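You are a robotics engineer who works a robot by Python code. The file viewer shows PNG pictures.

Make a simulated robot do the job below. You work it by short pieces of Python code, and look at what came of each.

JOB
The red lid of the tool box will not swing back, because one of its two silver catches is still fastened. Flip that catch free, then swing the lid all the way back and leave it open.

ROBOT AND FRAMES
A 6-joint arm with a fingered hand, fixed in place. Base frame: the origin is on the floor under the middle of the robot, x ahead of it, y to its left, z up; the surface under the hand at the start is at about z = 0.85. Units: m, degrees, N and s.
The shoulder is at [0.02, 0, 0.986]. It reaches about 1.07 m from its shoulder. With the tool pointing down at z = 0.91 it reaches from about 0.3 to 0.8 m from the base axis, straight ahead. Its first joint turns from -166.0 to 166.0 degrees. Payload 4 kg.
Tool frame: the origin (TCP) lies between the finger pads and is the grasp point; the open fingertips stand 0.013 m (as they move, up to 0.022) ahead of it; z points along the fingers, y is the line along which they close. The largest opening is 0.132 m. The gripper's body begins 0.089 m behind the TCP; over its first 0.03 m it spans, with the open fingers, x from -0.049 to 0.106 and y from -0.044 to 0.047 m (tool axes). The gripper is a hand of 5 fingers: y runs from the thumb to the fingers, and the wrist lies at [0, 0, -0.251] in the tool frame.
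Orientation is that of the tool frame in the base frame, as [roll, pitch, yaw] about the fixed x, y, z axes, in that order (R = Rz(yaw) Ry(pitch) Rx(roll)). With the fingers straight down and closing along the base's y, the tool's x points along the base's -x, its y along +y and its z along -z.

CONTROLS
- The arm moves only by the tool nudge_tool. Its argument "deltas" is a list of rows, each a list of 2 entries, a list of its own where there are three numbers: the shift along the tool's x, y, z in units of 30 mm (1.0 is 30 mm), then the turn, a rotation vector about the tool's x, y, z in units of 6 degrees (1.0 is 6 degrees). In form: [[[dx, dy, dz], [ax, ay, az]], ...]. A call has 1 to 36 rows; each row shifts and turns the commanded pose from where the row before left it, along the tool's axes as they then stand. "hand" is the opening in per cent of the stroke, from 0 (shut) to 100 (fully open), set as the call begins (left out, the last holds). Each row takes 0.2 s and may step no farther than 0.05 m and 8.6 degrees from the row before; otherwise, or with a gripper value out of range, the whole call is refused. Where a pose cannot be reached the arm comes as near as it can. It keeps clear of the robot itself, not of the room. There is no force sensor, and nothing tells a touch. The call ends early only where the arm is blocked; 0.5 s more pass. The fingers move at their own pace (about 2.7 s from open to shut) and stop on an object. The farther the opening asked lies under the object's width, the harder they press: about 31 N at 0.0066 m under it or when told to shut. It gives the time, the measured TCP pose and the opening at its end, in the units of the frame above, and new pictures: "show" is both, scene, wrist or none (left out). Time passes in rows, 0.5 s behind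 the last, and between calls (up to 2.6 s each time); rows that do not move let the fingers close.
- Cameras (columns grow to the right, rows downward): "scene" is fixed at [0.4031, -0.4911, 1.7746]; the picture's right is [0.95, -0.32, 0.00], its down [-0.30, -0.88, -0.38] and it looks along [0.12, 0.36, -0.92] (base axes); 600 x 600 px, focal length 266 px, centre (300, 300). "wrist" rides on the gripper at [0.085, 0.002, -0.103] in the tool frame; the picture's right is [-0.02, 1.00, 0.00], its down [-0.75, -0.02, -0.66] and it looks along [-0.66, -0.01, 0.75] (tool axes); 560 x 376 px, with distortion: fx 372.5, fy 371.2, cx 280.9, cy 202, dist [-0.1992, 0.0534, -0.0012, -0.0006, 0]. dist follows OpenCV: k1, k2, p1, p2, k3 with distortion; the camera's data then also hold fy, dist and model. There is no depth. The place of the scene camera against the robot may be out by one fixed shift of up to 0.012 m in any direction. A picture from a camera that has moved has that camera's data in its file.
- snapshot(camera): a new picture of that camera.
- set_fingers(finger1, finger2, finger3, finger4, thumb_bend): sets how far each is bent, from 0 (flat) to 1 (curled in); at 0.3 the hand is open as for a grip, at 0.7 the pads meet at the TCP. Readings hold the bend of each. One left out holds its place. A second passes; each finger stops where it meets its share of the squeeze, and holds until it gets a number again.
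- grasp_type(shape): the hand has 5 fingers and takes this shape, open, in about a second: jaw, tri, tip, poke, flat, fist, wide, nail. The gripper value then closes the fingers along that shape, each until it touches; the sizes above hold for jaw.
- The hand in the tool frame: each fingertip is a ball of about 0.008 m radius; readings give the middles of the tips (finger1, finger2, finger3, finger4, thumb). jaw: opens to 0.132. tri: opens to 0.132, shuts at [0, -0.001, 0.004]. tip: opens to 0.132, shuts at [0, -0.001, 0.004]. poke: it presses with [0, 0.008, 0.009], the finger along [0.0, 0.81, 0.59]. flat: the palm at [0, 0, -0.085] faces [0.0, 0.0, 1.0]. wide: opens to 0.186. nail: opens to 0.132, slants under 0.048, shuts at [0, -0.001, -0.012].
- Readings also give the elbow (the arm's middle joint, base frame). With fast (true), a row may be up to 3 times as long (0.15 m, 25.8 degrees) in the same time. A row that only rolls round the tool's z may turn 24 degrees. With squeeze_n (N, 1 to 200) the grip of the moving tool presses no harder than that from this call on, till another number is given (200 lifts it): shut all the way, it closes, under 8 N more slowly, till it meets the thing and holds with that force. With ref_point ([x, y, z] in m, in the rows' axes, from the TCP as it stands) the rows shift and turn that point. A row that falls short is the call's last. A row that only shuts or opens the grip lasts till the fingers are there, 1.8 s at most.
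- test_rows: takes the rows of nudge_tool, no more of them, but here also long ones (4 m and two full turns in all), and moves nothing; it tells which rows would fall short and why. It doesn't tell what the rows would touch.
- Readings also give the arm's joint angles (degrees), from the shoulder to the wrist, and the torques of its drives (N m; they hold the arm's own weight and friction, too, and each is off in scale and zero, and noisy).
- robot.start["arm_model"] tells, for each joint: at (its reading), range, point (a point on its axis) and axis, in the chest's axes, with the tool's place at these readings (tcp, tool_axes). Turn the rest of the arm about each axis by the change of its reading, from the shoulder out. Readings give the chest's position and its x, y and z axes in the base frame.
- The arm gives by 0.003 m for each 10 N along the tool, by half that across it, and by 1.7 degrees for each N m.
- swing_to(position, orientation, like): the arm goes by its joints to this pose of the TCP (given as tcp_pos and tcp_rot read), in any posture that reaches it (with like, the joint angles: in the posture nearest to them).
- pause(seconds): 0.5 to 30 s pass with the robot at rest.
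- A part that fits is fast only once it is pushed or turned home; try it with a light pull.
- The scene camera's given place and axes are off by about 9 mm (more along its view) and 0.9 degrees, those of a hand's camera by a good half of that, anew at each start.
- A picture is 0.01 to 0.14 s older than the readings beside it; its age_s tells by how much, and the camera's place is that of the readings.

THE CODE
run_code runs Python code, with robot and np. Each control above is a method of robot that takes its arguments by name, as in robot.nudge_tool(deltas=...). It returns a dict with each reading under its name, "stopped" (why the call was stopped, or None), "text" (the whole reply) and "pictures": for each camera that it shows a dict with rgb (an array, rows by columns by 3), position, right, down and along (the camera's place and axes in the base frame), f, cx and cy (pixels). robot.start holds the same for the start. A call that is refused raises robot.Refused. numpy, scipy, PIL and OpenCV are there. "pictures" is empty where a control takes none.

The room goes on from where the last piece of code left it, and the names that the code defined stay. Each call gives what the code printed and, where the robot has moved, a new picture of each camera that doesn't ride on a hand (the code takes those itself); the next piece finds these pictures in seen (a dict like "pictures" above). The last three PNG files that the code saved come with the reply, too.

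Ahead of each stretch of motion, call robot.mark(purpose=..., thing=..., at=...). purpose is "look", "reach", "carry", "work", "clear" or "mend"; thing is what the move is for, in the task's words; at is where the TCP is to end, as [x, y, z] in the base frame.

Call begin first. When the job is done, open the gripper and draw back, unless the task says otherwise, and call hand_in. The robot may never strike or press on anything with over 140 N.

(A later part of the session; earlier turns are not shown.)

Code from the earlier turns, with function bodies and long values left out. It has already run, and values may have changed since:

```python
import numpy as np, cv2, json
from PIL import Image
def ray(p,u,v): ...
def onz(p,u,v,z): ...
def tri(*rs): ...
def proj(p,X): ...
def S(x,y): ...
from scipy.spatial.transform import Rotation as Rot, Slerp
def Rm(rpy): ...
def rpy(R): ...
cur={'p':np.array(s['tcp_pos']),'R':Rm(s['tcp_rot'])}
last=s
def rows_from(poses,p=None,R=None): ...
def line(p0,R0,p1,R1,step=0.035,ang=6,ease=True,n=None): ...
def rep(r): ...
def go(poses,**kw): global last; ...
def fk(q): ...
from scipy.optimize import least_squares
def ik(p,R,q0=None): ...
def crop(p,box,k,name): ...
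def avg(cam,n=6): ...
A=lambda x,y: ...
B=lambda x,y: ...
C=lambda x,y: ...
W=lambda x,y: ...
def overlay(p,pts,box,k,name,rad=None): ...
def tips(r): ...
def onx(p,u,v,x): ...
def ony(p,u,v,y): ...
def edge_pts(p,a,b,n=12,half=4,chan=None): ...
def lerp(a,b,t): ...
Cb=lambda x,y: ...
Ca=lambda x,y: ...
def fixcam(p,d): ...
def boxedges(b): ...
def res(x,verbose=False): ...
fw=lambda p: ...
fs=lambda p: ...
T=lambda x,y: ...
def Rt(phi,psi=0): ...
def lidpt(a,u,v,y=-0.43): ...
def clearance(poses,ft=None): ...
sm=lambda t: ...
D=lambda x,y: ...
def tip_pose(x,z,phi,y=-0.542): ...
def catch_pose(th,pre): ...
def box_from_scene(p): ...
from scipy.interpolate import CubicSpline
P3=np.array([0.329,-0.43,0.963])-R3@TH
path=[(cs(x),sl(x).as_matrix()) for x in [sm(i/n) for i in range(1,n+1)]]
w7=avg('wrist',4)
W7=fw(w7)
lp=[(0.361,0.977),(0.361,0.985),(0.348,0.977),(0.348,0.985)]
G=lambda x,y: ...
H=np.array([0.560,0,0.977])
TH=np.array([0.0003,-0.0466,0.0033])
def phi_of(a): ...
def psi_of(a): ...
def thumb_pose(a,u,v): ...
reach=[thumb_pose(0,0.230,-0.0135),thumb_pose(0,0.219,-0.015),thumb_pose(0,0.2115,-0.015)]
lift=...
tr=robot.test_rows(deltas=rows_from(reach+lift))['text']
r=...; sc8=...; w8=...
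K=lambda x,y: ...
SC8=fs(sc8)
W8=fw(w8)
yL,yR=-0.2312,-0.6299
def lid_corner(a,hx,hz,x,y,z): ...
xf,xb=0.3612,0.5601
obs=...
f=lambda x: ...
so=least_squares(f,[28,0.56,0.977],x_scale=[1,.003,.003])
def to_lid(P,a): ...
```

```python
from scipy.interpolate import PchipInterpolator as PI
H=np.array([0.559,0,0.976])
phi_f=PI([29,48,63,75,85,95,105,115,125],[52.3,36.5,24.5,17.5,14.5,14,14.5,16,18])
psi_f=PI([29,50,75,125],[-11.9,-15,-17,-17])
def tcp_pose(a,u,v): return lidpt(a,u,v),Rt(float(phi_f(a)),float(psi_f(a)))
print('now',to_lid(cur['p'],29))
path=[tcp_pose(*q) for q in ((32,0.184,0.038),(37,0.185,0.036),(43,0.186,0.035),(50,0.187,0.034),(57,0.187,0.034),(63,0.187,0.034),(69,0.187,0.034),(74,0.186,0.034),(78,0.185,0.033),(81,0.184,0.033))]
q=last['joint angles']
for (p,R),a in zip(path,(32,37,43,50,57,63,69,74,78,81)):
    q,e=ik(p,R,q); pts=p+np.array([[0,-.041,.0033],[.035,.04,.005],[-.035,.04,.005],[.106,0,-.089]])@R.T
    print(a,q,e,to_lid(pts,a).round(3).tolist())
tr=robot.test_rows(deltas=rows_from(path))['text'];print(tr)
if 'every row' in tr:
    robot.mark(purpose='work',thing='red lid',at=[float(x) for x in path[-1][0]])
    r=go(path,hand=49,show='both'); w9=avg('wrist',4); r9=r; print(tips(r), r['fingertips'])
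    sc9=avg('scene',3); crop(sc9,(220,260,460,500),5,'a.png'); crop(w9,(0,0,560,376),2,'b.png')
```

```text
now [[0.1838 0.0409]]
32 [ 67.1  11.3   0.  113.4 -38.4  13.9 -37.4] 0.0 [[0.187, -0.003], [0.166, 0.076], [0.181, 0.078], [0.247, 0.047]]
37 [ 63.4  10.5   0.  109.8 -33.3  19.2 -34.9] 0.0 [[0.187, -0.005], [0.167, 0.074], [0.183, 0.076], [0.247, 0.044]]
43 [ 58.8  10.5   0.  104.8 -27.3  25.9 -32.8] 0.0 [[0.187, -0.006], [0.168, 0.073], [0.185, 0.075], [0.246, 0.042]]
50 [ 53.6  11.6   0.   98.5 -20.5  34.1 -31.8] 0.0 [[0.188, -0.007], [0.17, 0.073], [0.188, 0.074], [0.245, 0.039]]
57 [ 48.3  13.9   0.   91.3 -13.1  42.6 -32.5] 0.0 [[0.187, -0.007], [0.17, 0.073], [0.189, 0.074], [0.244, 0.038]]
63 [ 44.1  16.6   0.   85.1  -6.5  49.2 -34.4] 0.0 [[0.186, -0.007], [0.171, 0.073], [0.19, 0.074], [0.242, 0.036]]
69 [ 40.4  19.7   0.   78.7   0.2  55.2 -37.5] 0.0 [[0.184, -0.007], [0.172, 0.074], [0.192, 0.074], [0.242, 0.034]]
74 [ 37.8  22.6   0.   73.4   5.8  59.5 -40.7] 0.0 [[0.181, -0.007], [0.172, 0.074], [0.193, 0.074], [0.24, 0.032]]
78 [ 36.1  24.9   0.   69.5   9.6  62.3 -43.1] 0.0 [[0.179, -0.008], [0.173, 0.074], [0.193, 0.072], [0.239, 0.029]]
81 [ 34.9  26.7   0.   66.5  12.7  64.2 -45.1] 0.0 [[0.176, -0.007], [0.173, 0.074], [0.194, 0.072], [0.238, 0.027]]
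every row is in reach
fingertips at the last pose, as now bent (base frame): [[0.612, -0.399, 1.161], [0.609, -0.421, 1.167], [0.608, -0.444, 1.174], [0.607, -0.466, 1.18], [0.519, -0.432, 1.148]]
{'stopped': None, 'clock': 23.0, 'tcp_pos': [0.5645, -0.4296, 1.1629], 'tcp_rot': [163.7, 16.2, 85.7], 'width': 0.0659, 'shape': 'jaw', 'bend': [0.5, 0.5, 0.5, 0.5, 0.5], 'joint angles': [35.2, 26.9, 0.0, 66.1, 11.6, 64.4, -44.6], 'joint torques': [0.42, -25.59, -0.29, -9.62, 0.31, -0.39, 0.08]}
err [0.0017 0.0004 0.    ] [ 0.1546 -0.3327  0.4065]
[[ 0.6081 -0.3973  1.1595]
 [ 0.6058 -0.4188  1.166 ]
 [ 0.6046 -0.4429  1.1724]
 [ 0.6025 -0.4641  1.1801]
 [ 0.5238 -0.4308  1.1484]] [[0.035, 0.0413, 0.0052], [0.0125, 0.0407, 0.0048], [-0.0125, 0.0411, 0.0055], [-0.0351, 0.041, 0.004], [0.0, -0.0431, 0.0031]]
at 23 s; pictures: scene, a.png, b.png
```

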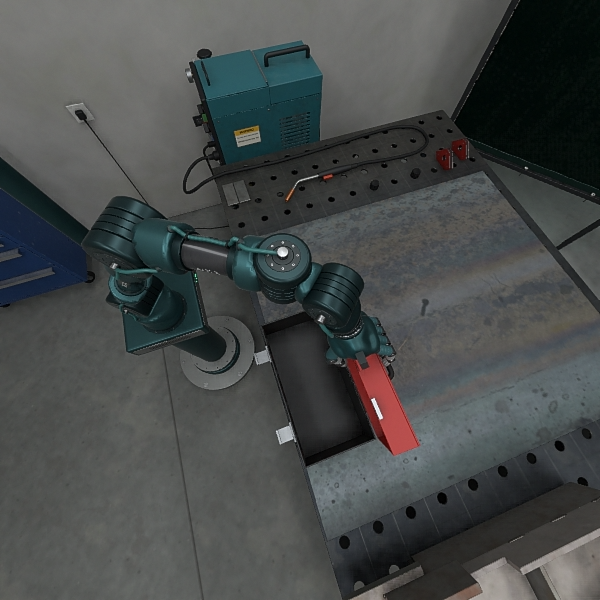

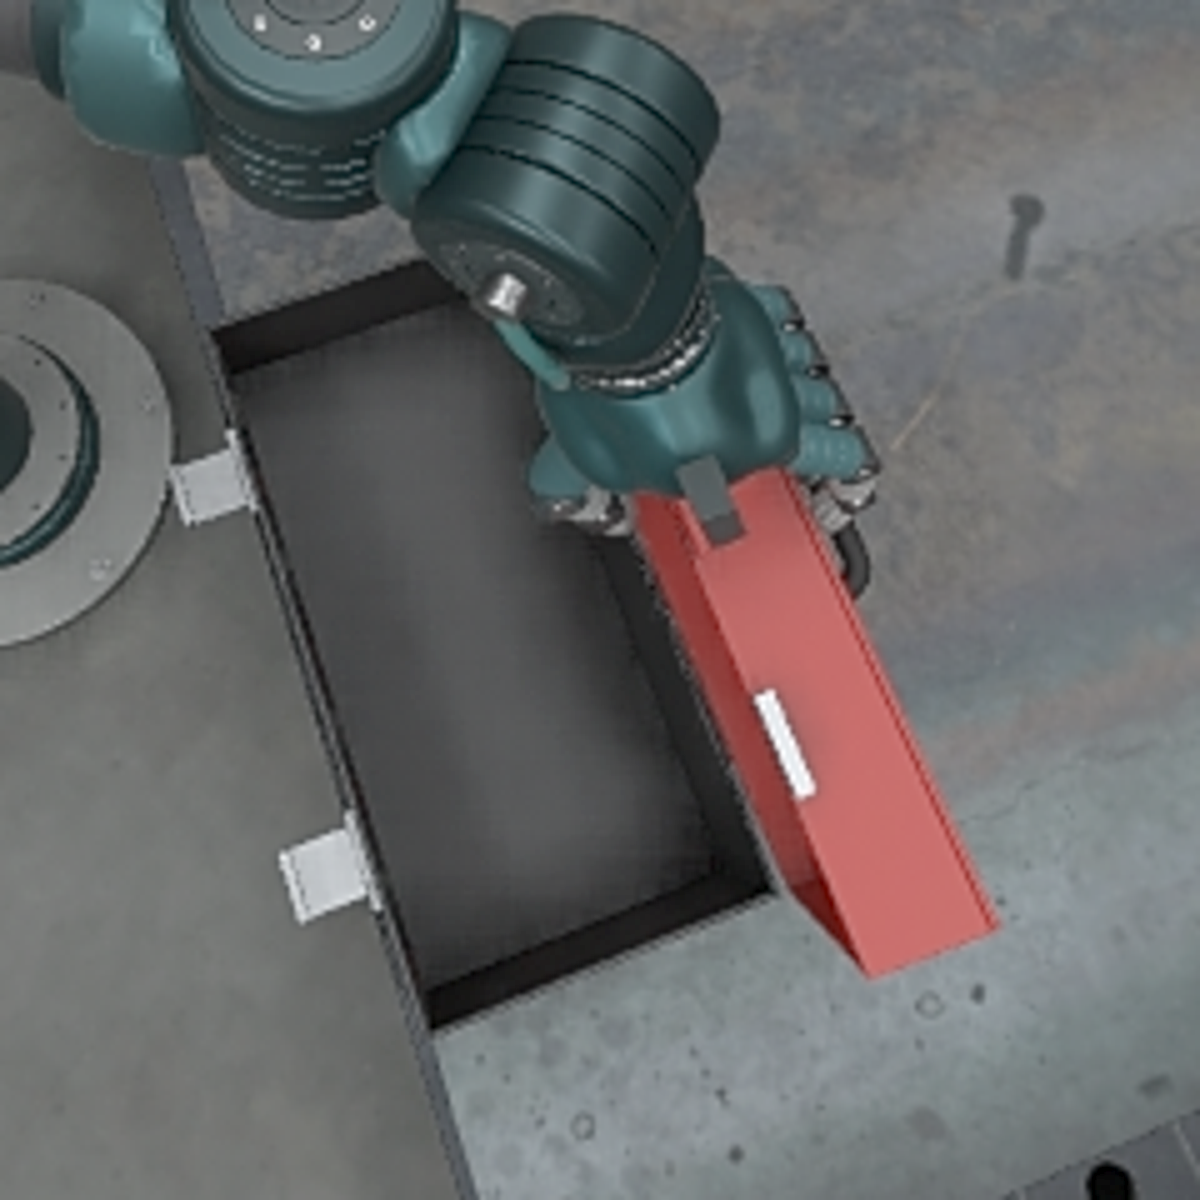

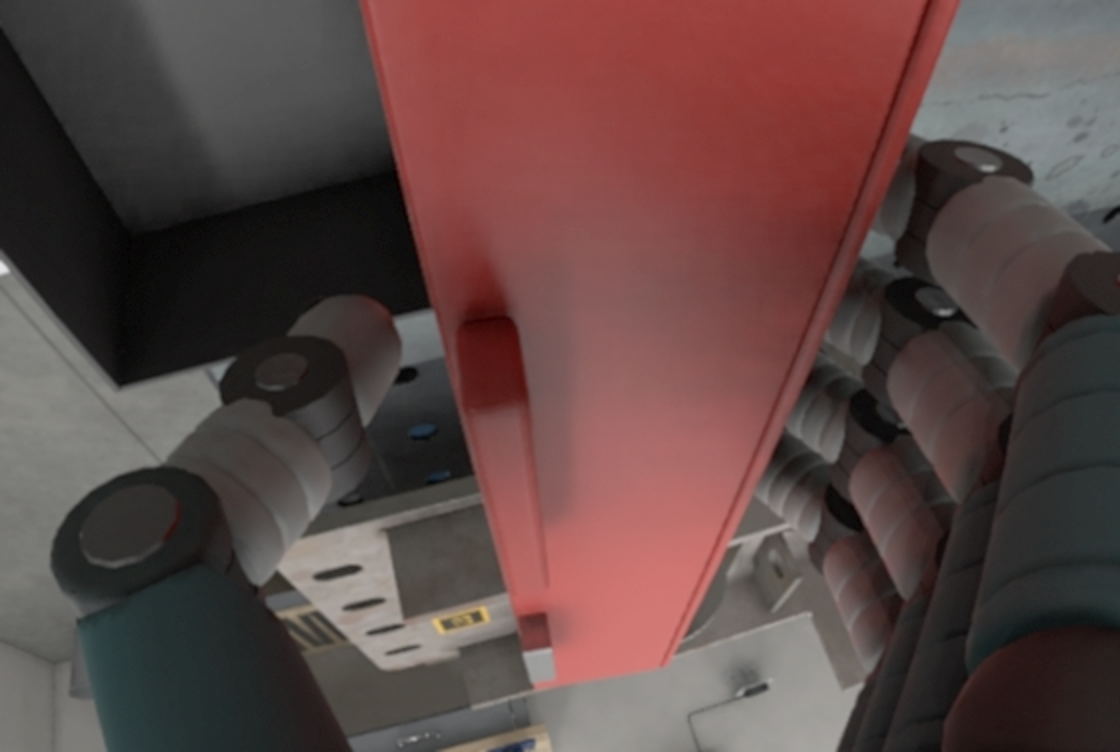

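```python
H=np.array([0.559,0,0.976])
def fit_lid(obs,a0):
    f=lambda x:np.concatenate([proj(c,lid_corner(x[0],H[0],H[2],*P))[0]-q for c,q,P in obs])
    so=least_squares(f,[a0]);return so.x[0],so.fun.round(1)
K=lambda x,y:(220+x/5-.5,260+y/5-.5)
SC9=fs(sc9);W9=fw(w9)
obs=[(SC9,K(999,929),(xf+.0005,yR,1.0318)),(SC9,K(870,979),(xf+.0005,yR,0.977))]
print(fit_lid(obs,85))
obw=[(W9,(670/2-.5,668/2-.5),(xf+.0005,yR,1.0318)),(W9,(535/2-.5,690/2-.5),(xf+.0005,yR,0.977))]
print(fit_lid(obw,85))
f=lambda x:np.concatenate([proj(c,lid_corner(*x,*P))[0]-q for c,q,P in obs+obw])
so=least_squares(f,[85,0.56,0.977],x_scale=[1,.003,.003]);print(so.x,so.fun.round(1))
a9=fit_lid(obs+obw,85)[0]; print(to_lid(tips(last),a9))
Rm9=Rm(last['tcp_rot']);p9=np.array(last['tcp_pos'])
def intool(u,v,x):
    o,d=ray(W9,u,v);o=Rm9.T@(o-p9);d=Rm9.T@d;return o+d*(x-o[0])/d[0]
J=[intool(140,186,.011),intool(64,263,.013),intool(490,80,.044)];print(J)
FM=np.array([0,0.041,0.005])
def fing_pose(a,u,v=0.0635,FM=FM):
    R=Rt(float(phi_f(a)),float(psi_f(a)));return lidpt(a,u,v)-R@FM,R
q=last['joint angles']
for a in (86,90,95,100,105,110,115,120):
    p,R=fing_pose(a,0.184);q,e=ik(p,R,q)
    pts=p+np.array([[0,-.043,.0033],[0,J[0][1],J[0][2]],[0,J[1][1],J[1][2]],[.035,.041,.005],[.106,0.015,-.089],[.106,-0.015,-.089],[.05,0,-.085]])@R.T
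    print(a,p,q,e,to_lid(pts,a).round(3).tolist())
```

```text
(np.float64(84.19626351287882), array([ 0. , -1. , -0.7, -0.8]))
(np.float64(84.25320981085342), array([-3.6, -9. , -2.3, -7.5]))
[82.7962  0.5654  0.9767] [ 1.7 -0.5  0.4 -0.2 -0.7 -0.  -0.2  0. ]
[[ 0.1776  0.0673]
 [ 0.1843  0.0657]
 [ 0.1908  0.0651]
 [ 0.1987  0.0637]
 [ 0.1751 -0.0177]]
[array([ 0.011 , -0.0466, -0.0214]), array([ 0.013 , -0.0567, -0.0532]), array([ 0.044 ,  0.0478, -0.0231])]
86 [ 0.5686 -0.4285  1.1584] [ 33.9  27.8   0.   65.2  15.   65.  -46.6] 0.0 [[0.17, -0.019], [0.193, -0.027], [0.221, -0.043], [0.174, 0.065], [0.237, 0.027], [0.232, -0.002], [0.247, 0.01]]
90 [ 0.5816 -0.4285  1.1546] [ 33.   29.7   0.   62.5  16.8  65.9 -47.5] 0.0 [[0.165, -0.018], [0.187, -0.028], [0.214, -0.045], [0.174, 0.066], [0.235, 0.024], [0.227, -0.005], [0.243, 0.006]]
95 [ 0.5974 -0.4285  1.1485] [ 31.9  31.9   0.   59.6  18.5  66.7 -48.3] 0.0 [[0.158, -0.016], [0.179, -0.028], [0.205, -0.047], [0.174, 0.067], [0.231, 0.02], [0.221, -0.009], [0.238, 0.001]]
100 [ 0.6126 -0.4285  1.1408] [ 31.2  33.9   0.   57.3  19.2  66.9 -48.2] 0.0 [[0.151, -0.014], [0.171, -0.027], [0.195, -0.048], [0.175, 0.068], [0.227, 0.016], [0.215, -0.012], [0.232, -0.003]]
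105 [ 0.6271 -0.4285  1.1317] [ 30.6  35.7   0.   55.6  19.1  66.6 -47.4] 0.0 [[0.144, -0.01], [0.163, -0.025], [0.184, -0.049], [0.175, 0.069], [0.222, 0.012], [0.208, -0.014], [0.226, -0.007]]
110 [ 0.6408 -0.4285  1.1211] [ 30.2  37.1   0.   54.7  17.9  65.7 -45.8] 0.0 [[0.137, -0.006], [0.154, -0.023], [0.173, -0.048], [0.176, 0.069], [0.217, 0.008], [0.2, -0.016], [0.219, -0.011]]
115 [ 0.6536 -0.4285  1.1092] [ 30.   38.3   0.   54.6  16.1  64.  -43.5] 0.0 [[0.13, -0.001], [0.146, -0.019], [0.162, -0.047], [0.176, 0.07], [0.211, 0.005], [0.192, -0.017], [0.211, -0.014]]
120 [ 0.6654 -0.4285  1.0962] [ 29.9  39.3   0.   55.   14.1  62.1 -41.3] 0.0 [[0.124, 0.005], [0.137, -0.015], [0.151, -0.044], [0.177, 0.071], [0.205, 0.003], [0.183, -0.018], [0.203, -0.017]]
at 23 s; pictures: none, as the robot has not moved
```

```python
H=np.array([0.564,0,0.977])
print(to_lid(tips(last),82.8))
psi_f=PI([75,83,100,125],[-17,-17,-14.5,-14.5]); phi_f=PI([82,90,100,110,125],[15.4,14.3,14.3,15.5,18])
angs=(85,88.5,92.5,96.5,100,102.5,104)
path=[fing_pose(a,0.186,0.064) for a in angs]
q=last['joint angles']
for (p,R),a in zip(path,angs):
    q,e=ik(p,R,q); pts=p+np.array([[0,-.043,.0033],[.035,.041,.005],[.106,0.015,-.089],[.106,-0.015,-.089]])@R.T
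    print(a,p,q,e,to_lid(pts,a).round(3).tolist())
tr=robot.test_rows(deltas=rows_from(path))['text'];print(tr)
if 'every row' in tr:
    robot.mark(purpose='work',thing='red lid',at=[float(x) for x in path[-1][0]])
    r=go(path,show='both'); w10=avg('wrist',4); r10=r; print(tips(r), r['fingertips'])
    sc10=avg('scene',3); crop(sc10,(220,260,460,500),5,'a.png'); crop(w10,(0,0,560,376),2,'b.png')
```

```text
[[ 0.1755  0.0667]
 [ 0.1822  0.0652]
 [ 0.1888  0.0648]
 [ 0.1966  0.0636]
 [ 0.1751 -0.0184]]
85 [ 0.5707 -0.4285  1.162 ] [ 34.   27.9   0.   64.5  14.5  65.4 -46.1] 0.0 [[0.173, -0.019], [0.176, 0.066], [0.24, 0.028], [0.235, -0.001]]
88.5 [ 0.5822 -0.4286  1.1591] [ 33.3  29.9   0.   61.4  15.7  67.1 -46.9] 0.0 [[0.169, -0.018], [0.176, 0.066], [0.239, 0.025], [0.232, -0.004]]
92.5 [ 0.5951 -0.4287  1.1546] [ 33.   31.9   0.   58.4  15.1  68.7 -46.2] 0.0 [[0.163, -0.017], [0.177, 0.067], [0.238, 0.021], [0.229, -0.008]]
96.5 [ 0.6077 -0.4287  1.1491] [ 32.8  33.9   0.   55.6  14.5  70.1 -45.4] 0.0 [[0.158, -0.015], [0.178, 0.067], [0.236, 0.017], [0.226, -0.011]]
100 [ 0.6184 -0.4287  1.1436] [ 32.3  35.5   0.   53.5  14.7  70.7 -45.2] 0.0 [[0.153, -0.013], [0.178, 0.068], [0.234, 0.014], [0.222, -0.014]]
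102.5 [ 0.6258 -0.4287  1.1392] [ 32.   36.4   0.   52.4  14.9  70.7 -45. ] 0.0 [[0.149, -0.012], [0.178, 0.068], [0.232, 0.012], [0.218, -0.015]]
104 [ 0.6302 -0.4287  1.1363] [ 31.8  36.9   0.   52.   14.6  70.6 -44.6] 0.0 [[0.147, -0.011], [0.178, 0.068], [0.23, 0.01], [0.216, -0.016]]
every row is in reach
fingertips at the last pose, as now bent (base frame): [[0.674, -0.397, 1.134], [0.673, -0.419, 1.139], [0.671, -0.443, 1.145], [0.67, -0.465, 1.151], [0.59, -0.431, 1.123]]
{'stopped': None, 'clock': 24.8, 'tcp_pos': [0.631, -0.4277, 1.1366], 'tcp_rot': [165.3, 14.1, 86.7], 'width': 0.0655, 'shape': 'jaw', 'bend': [0.5, 0.5, 0.5, 0.5, 0.5], 'joint angles': [31.7, 37.3, 0.0, 51.2, 15.3, 71.2, -45.7], 'joint torques': [1.19, -30.13, -0.17, -9.17, 0.34, -0.06, 0.2]}
err [0.0008 0.001  0.0003] [-0.0564  0.3421  0.3426]
[[ 0.6742 -0.3949  1.1334]
 [ 0.6723 -0.4166  1.1391]
 [ 0.6702 -0.44    1.1444]
 [ 0.6713 -0.4624  1.1502]
 [ 0.59   -0.4287  1.1231]] [[0.035, 0.0413, 0.0052], [0.0125, 0.0407, 0.0048], [-0.0116, 0.0398, 0.0051], [-0.0347, 0.0422, 0.0056], [0.0, -0.0431, 0.0031]]
at 25 s; pictures: scene, a.png, b.png
```

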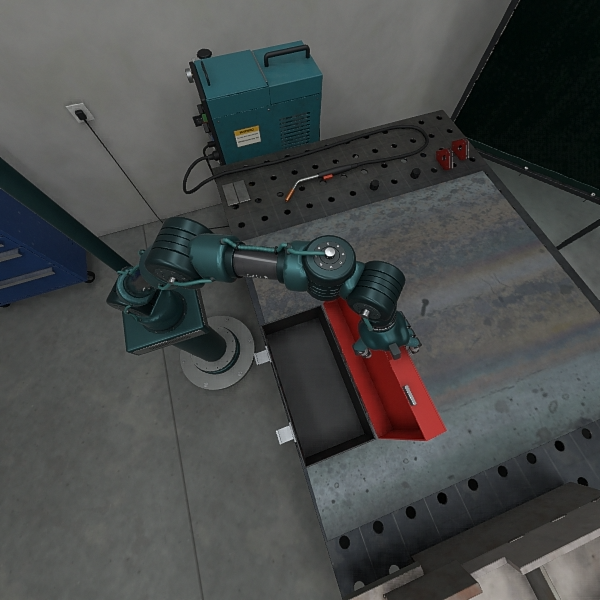

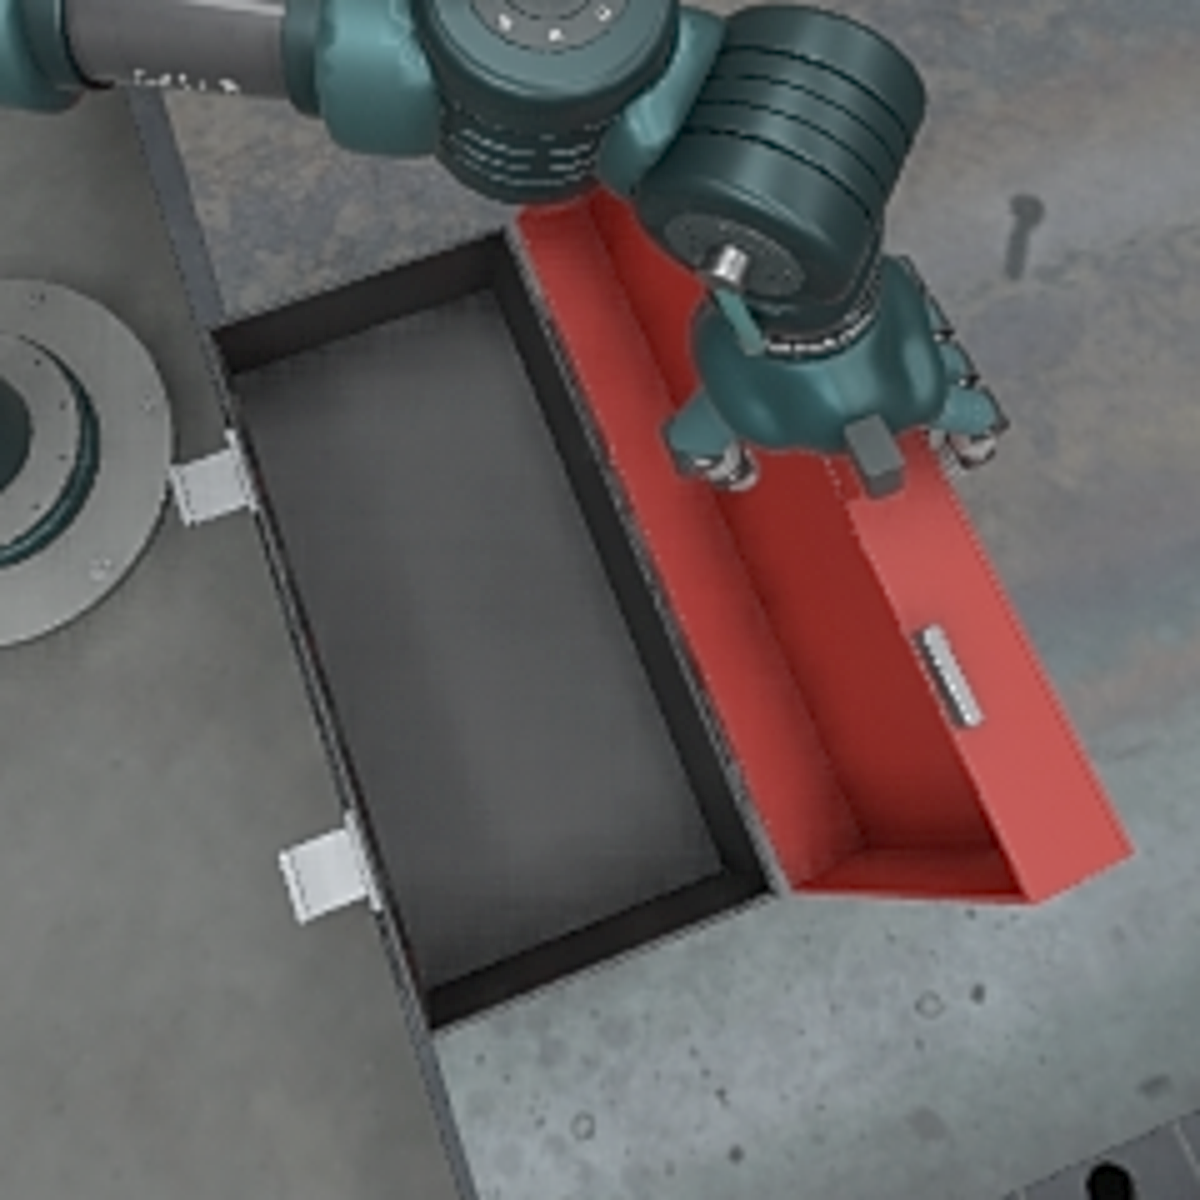

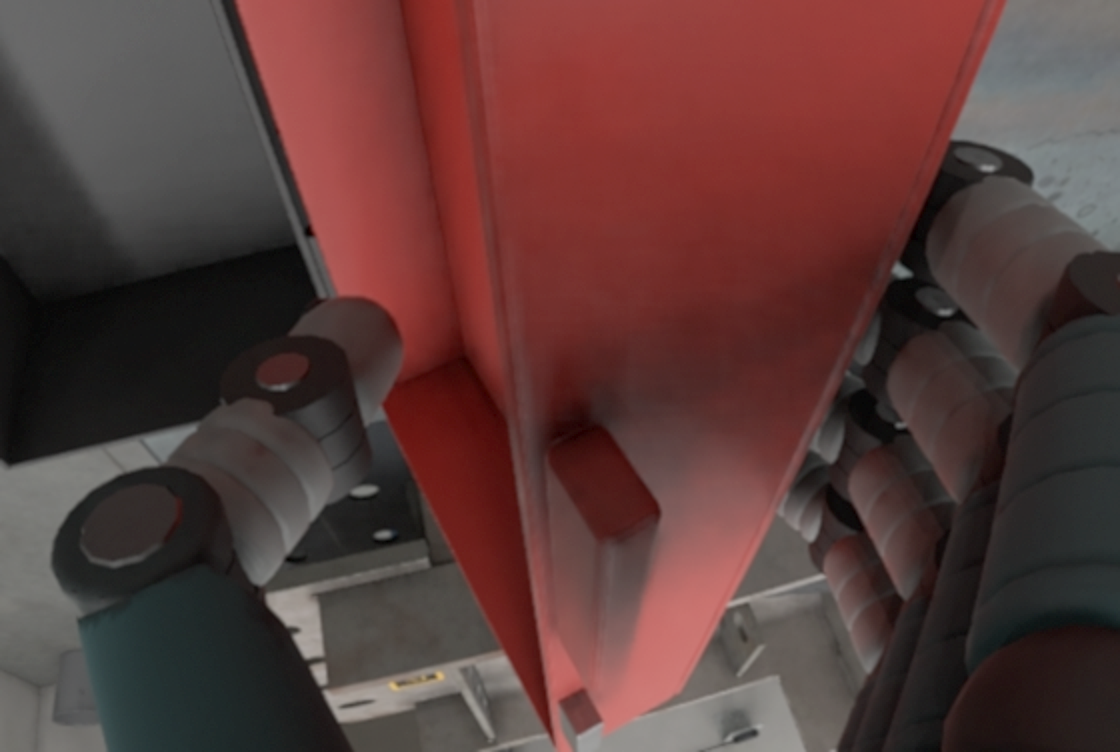

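```python
SC10=fs(sc10);W10=fw(w10)
obs10=[(SC10,K(1134,851),(xf+.0005,yR,1.0318)),(SC10,K(1033,904),(xf+.0005,yR,0.977))]
obw10=[(W10,(680/2-.5,694/2-.5),(xf+.0005,yR,1.0318)),(W10,(385/2-.5,400/2-.5),(xb+.0005,yR,0.977))]
print(fit_lid(obs10,104),fit_lid(obw10[:1],104))
f=lambda x:np.concatenate([proj(c,lid_corner(*x,*P))[0]-q for c,q,P in obs10+obw10[:1]])
so=least_squares(f,[104,0.56,0.977],x_scale=[1,.003,.003]);print(so.x,so.fun.round(1))
a10=fit_lid(obs10+obw10[:1],104)[0];print(a10,to_lid(tips(last),a10))
def fingline(r):
    p=np.array(r['tcp_pos']);R=Rm(r['tcp_rot'])
    return p+np.array([[.035,.0413,.0052],[.035,.0478,-.0231],[.012,.0407,.005],[.012,.0472,-.0231]])@R.T
print(to_lid(fingline(last),a10))
# top edge of the lid in the wrist picture, cut with the plane of finger 1 (tool x = 0.035)
```

```text
(np.float64(103.56100468749213), array([0.6, 0.5, 0. , 0.5])) (np.float64(103.48144648542744), array([0.1, 0. ]))
[103.782    0.5637   0.9776] [ 0.5  0.5 -0.   0.5 -0.  -0.1]
103.49435110189812 [[ 0.1778  0.0707]
 [ 0.1829  0.0675]
 [ 0.1876  0.0641]
 [ 0.1934  0.0639]
 [ 0.1481 -0.0088]]
[[0.1778 0.0707]
 [0.205  0.0637]
 [0.1828 0.0675]
 [0.2099 0.0606]]
at 25 s; pictures: none, as the robot has not moved
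```

```python
uv=to_lid(cur['p'],103.5)[0];print(uv)
Pn=lidpt(103.5,uv[0]-0.014,uv[1]+0.004,y=cur['p'][1]); Rn=cur['R']
pts=Pn+np.array([[.035,.074,.005],[.012,.074,.005],[.106,0.015,-.089],[.106,-0.015,-.089],[.03,0,-.085]])@Rn.T
print(to_lid(pts,103.5),to_lid(pts,114))
path=line(cur['p'],cur['R'],Pn,Rn,n=7,ease=False)
tr=robot.test_rows(deltas=rows_from(path))['text'];print(tr)
if 'every row' in tr:
    robot.mark(purpose='work',thing='red lid',at=[float(x) for x in Pn])
    r=go(path,hand=100,show='both'); w11=avg('wrist',4); r11=r; print(tips(r), r['fingertips'])
    sc11=avg('scene',3); crop(sc11,(240,260,480,500),5,'a.png'); crop(w11,(0,0,560,376),2,'b.png')
```

```text
[0.1704 0.0272]
[[ 0.1792  0.1029]
 [ 0.1843  0.1001]
 [ 0.2161  0.0163]
 [ 0.2019 -0.0101]
 [ 0.2224 -0.004 ]] [[ 0.195   0.0685]
 [ 0.1995  0.0649]
 [ 0.2154 -0.0233]
 [ 0.1967 -0.0468]
 [ 0.2179 -0.0445]]
every row is in reach
fingertips at the last pose, as now bent (base frame): [[0.675, -0.397, 1.119], [0.674, -0.42, 1.125], [0.671, -0.443, 1.13], [0.672, -0.465, 1.136], [0.591, -0.431, 1.108]]
{'stopped': None, 'clock': 26.4, 'tcp_pos': [0.6304, -0.4298, 1.1226], 'tcp_rot': [165.1, 14.0, 86.6], 'width': 0.132, 'shape': 'jaw', 'bend': [0.3, 0.3, 0.3, 0.3, 0.3], 'joint angles': [32.0, 37.1, 0.0, 53.9, 13.4, 68.7, -43.7], 'joint torques': [0.6, -30.24, -0.31, -9.75, 0.04, -0.56, 0.1]}
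err [-0.0004 -0.0011  0.0008] [0.0316 0.1423 0.2913]
[[ 0.7054 -0.3969  1.1275]
 [ 0.7041 -0.4189  1.1339]
 [ 0.703  -0.443   1.1381]
 [ 0.7012 -0.4647  1.1437]
 [ 0.5577 -0.4308  1.1003]] [[0.035, 0.074, 0.0054], [0.0121, 0.0742, 0.0046], [-0.0124, 0.0741, 0.0064], [-0.0348, 0.0737, 0.0061], [0.0002, -0.076, 0.0035]]
at 26 s; pictures: scene, a.png, b.png
```

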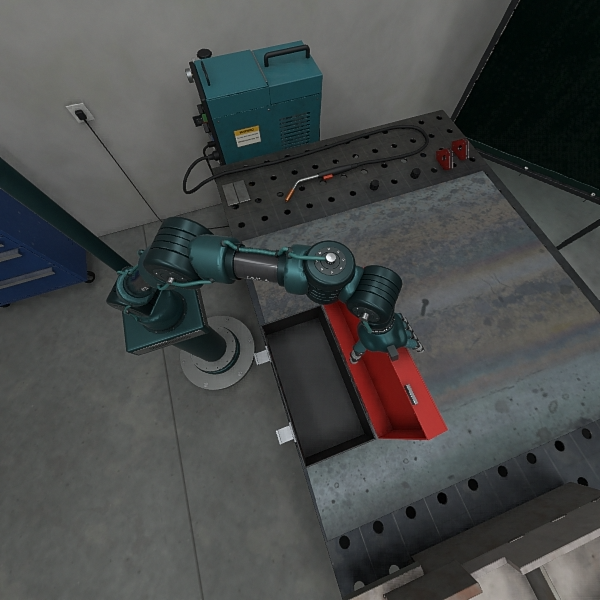

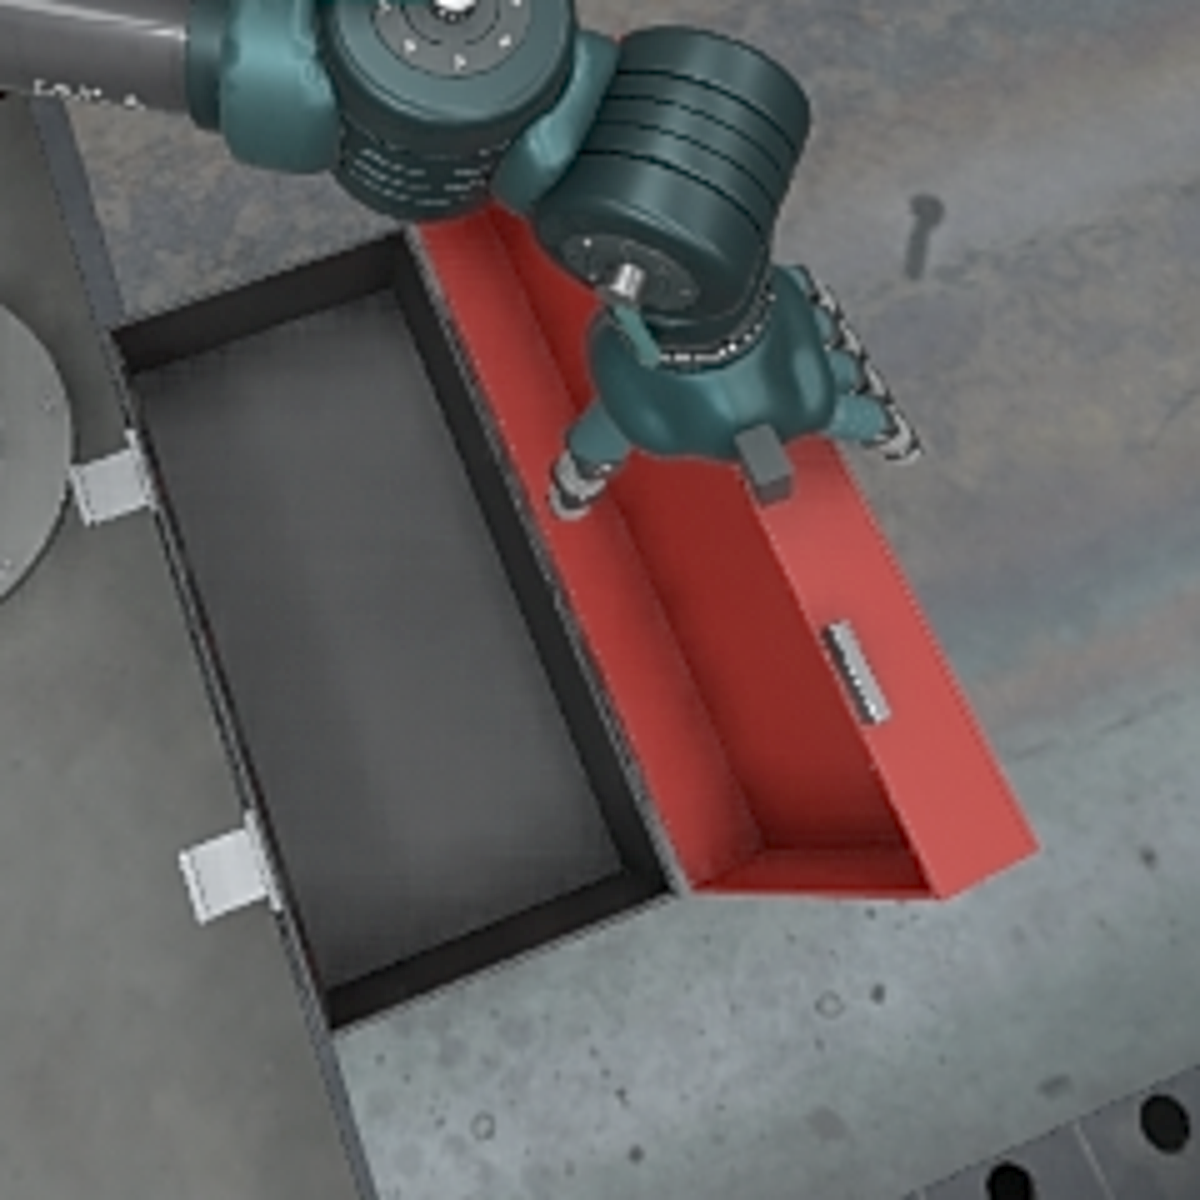

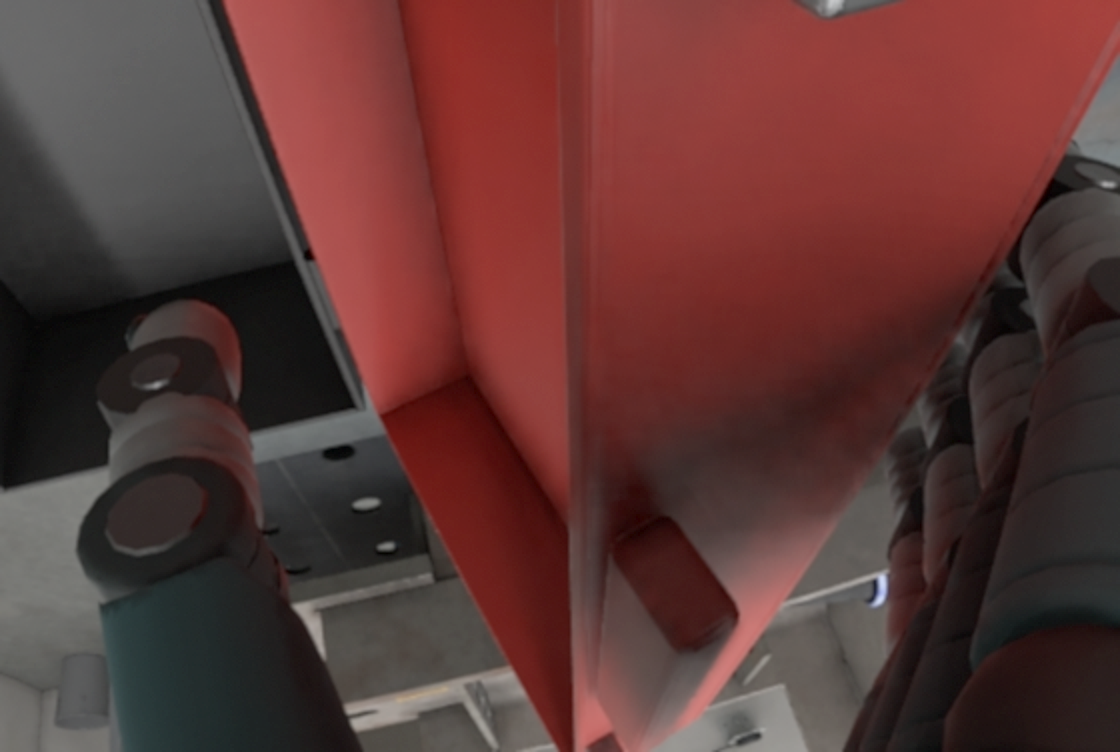

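```python
K=lambda x,y:(240+x/5-.5,260+y/5-.5)
SC11=fs(sc11)
obs11=[(SC11,K(1041,849),(xf+.0005,yR,1.0318)),(SC11,K(943,900),(xf+.0005,yR,0.977))]
a11=fit_lid(obs11,105);print(a11,to_lid(tips(last),a11[0]))
p0=cur['p'].copy();z=cur['R'][:,2]
Pe=np.array([0.50,-0.33,1.29]);Re=Rt(18,-14)
cs=CubicSpline([0,0.3,0.6,1],np.array([p0,p0-0.05*z+[0.004,0,0.002],p0-0.115*z+[-0.008,0.01,0],Pe]),bc_type='natural')
sl=Slerp([0,1],Rot.from_matrix([cur['R'],Re]))
n=9;path=[(cs(x),sl(x).as_matrix()) for x in [sm(i/n) for i in range(1,n+1)]]
ft=np.array(last['fingertips']);q=last['joint angles']
for p,R in path:
    q,e=ik(p,R,q);print(p,q,e,to_lid(p+ft[[0,3,4]]@R.T,105).round(3).tolist())
tr=robot.test_rows(deltas=rows_from(path))['text'];print(tr)
```

```text
(np.float64(104.89401134135234), array([ 0.4, -0. , -0.1,  0.3])) [[ 0.1818  0.0979]
 [ 0.1876  0.095 ]
 [ 0.1914  0.0929]
 [ 0.1964  0.0898]
 [ 0.1175 -0.0378]]
[ 0.6296 -0.4266  1.1317] [ 31.9  36.3   0.   54.   13.1  69.1 -43.2] 0.0 [[0.191, 0.094], [0.205, 0.086], [0.126, -0.041]]
[ 0.6274 -0.4229  1.1473] [ 31.8  35.8   0.   52.5  13.9  70.9 -43.8] 0.0 [[0.206, 0.088], [0.22, 0.079], [0.14, -0.047]]
[ 0.6231 -0.4169  1.1686] [ 31.4  35.    0.   50.6  15.3  73.3 -44.9] 0.0 [[0.226, 0.078], [0.24, 0.07], [0.159, -0.056]]
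[ 0.6148 -0.4072  1.1957] [ 30.8  33.6   0.   48.6  18.2  76.2 -47.3] 0.0 [[0.251, 0.063], [0.265, 0.054], [0.182, -0.071]]
[ 0.599  -0.3932  1.2243] [ 30.2  31.    0.   48.6  21.3  78.3 -49.8] 0.0 [[0.275, 0.04], [0.289, 0.031], [0.205, -0.093]]
[ 0.5738 -0.3754  1.2486] [ 30.2  26.1   0.   53.2  19.9  78.4 -48.3] 0.0 [[0.292, 0.009], [0.306, 0.0], [0.222, -0.123]]
[ 0.5443 -0.3568  1.2673] [ 30.7  20.6   0.   59.1  16.7  77.7 -45.5] 0.0 [[0.303, -0.024], [0.317, -0.033], [0.232, -0.156]]
[ 0.5178 -0.3407  1.2812] [ 31.1  16.1   0.   63.8  14.6  77.4 -43.7] 0.0 [[0.31, -0.054], [0.324, -0.063], [0.238, -0.185]]
[ 0.5  -0.33  1.29] [ 31.3  13.2   0.   66.5  13.5  77.4 -42.8] 0.0 [[0.315, -0.073], [0.328, -0.082], [0.241, -0.205]]
every row is in reach
fingertips at the last pose, as now bent (base frame): [[0.576, -0.299, 1.3], [0.574, -0.321, 1.306], [0.572, -0.345, 1.31], [0.571, -0.367, 1.316], [0.43, -0.332, 1.264]]
at 26 s; pictures: scene
```

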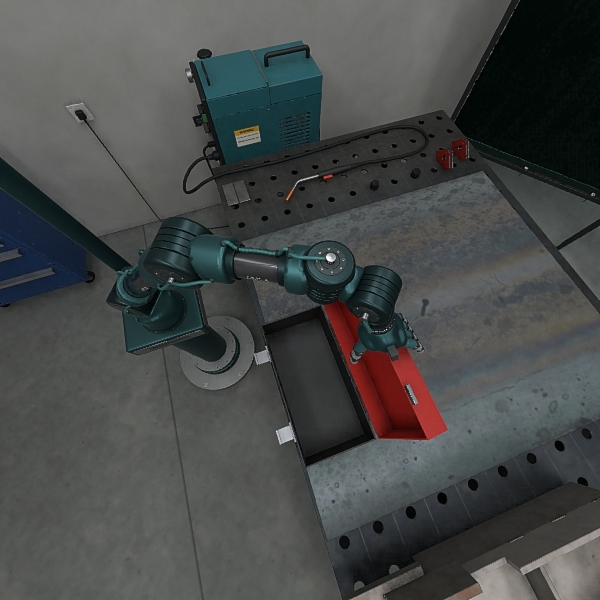

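```python
robot.mark(purpose='clear',thing='red lid',at=[float(x) for x in Pe])
r=go(path,show='both'); w12=avg('wrist',3); sc12=avg('scene',4)
crop(sc12,(240,260,480,500),5,'a.png'); crop(w12,(0,0,560,376),2,'b.png')
# did the lid or the box move since the hand let go?
for p in (sc11,sc12): print(edge_pts(p,K(985,735),K(1030,828),4,3).round(2).tolist(), edge_pts(p,K(360,1018),K(640,908),4,3,[1,1,1]).round(2).tolist())
```

```text
{'stopped': None, 'clock': 28.7, 'tcp_pos': [0.5013, -0.3315, 1.2905], 'tcp_rot': [161.3, 13.2, 85.7], 'width': 0.132, 'shape': 'jaw', 'bend': [0.3, 0.3, 0.3, 0.3, 0.28], 'joint angles': [31.7, 13.4, 0.0, 66.0, 12.2, 77.7, -42.0], 'joint torques': [0.75, -18.1, -0.46, -9.8, -0.03, -0.46, 0.06]}
err [ 0.0013 -0.0015  0.0005] [ 0.0878 -0.1883  0.1484]
[[436.27, 406.61], [439.32, 412.78], [442.49, 418.91], [445.61, 425.05]] [[311.82, 463.9], [330.24, 455.95], [348.79, 448.33], [367.81, 441.89]]
[[436.26, 406.62], [439.32, 412.79], [442.48, 418.91], [445.61, 425.05]] [[311.84, 463.95], [330.25, 455.97], [348.78, 448.31], [367.82, 441.91]]
at 29 s; pictures: scene, a.png, b.png
```

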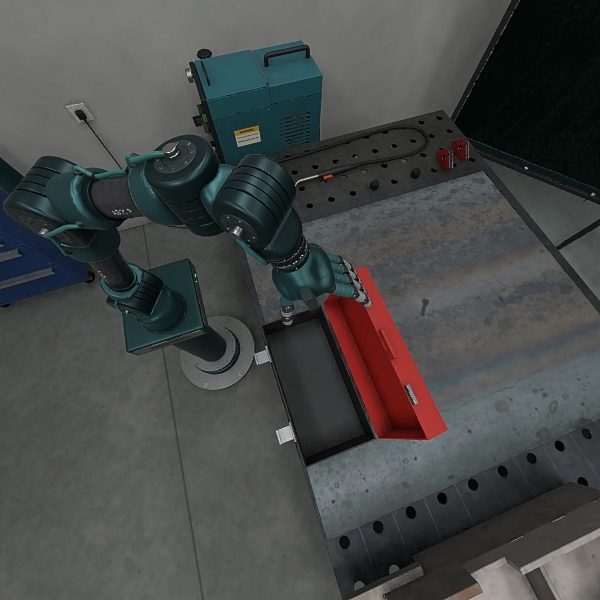

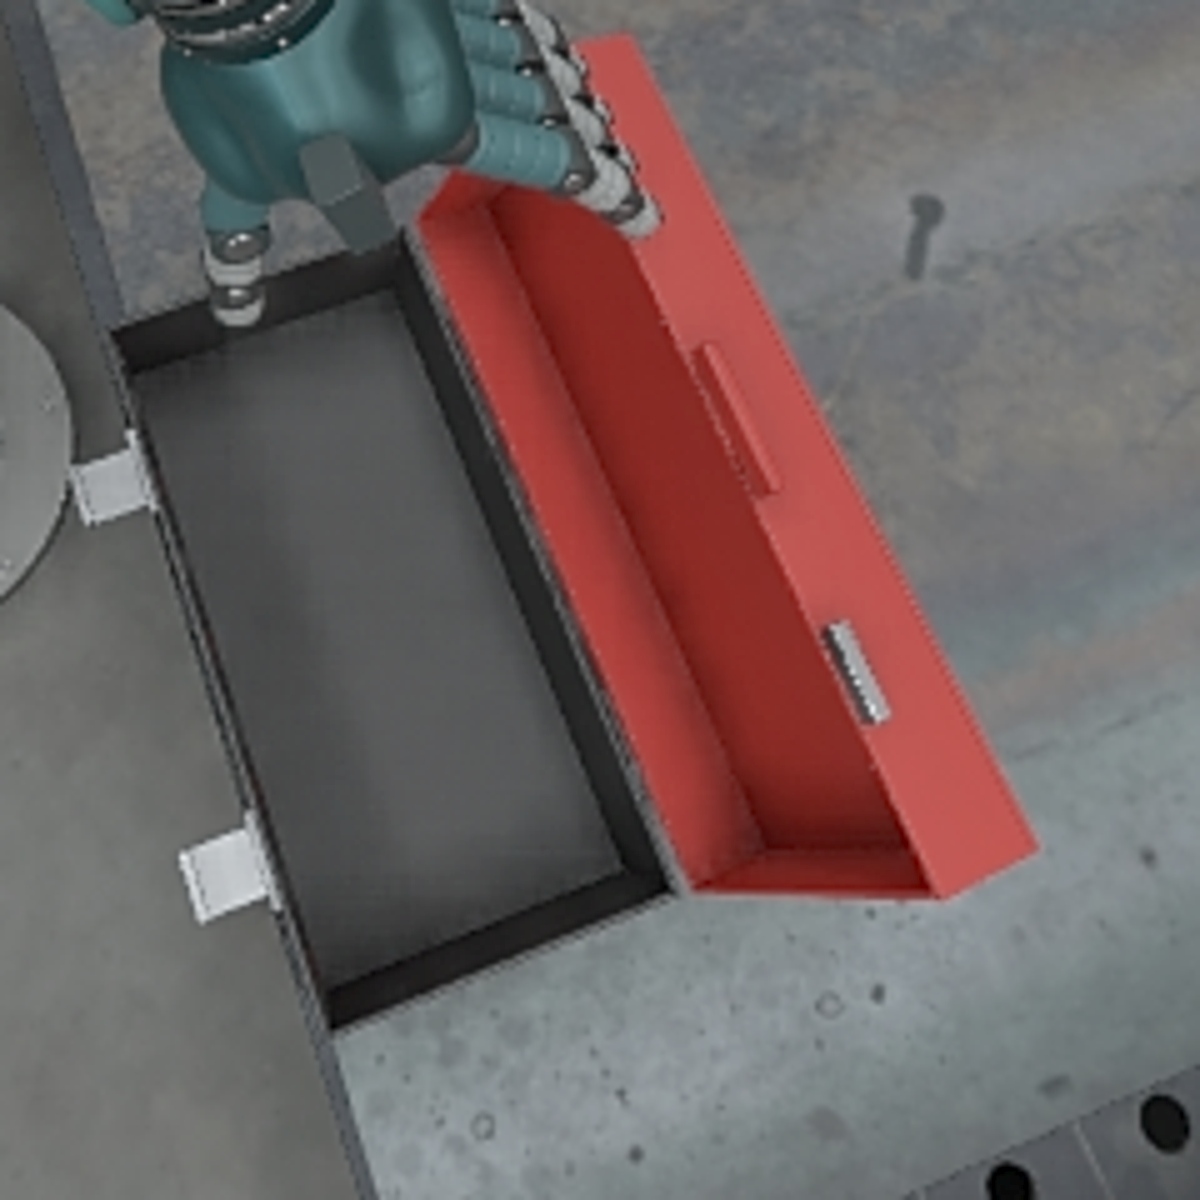

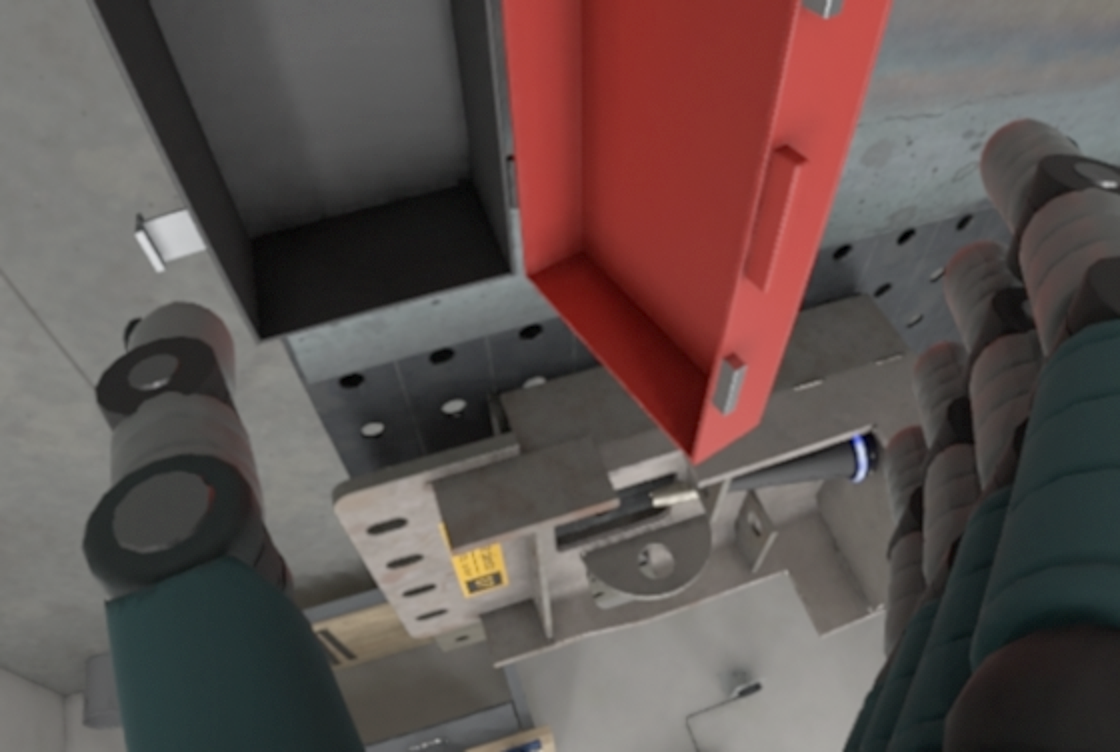

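Request:
hand_in()

```text
Handed in.
```

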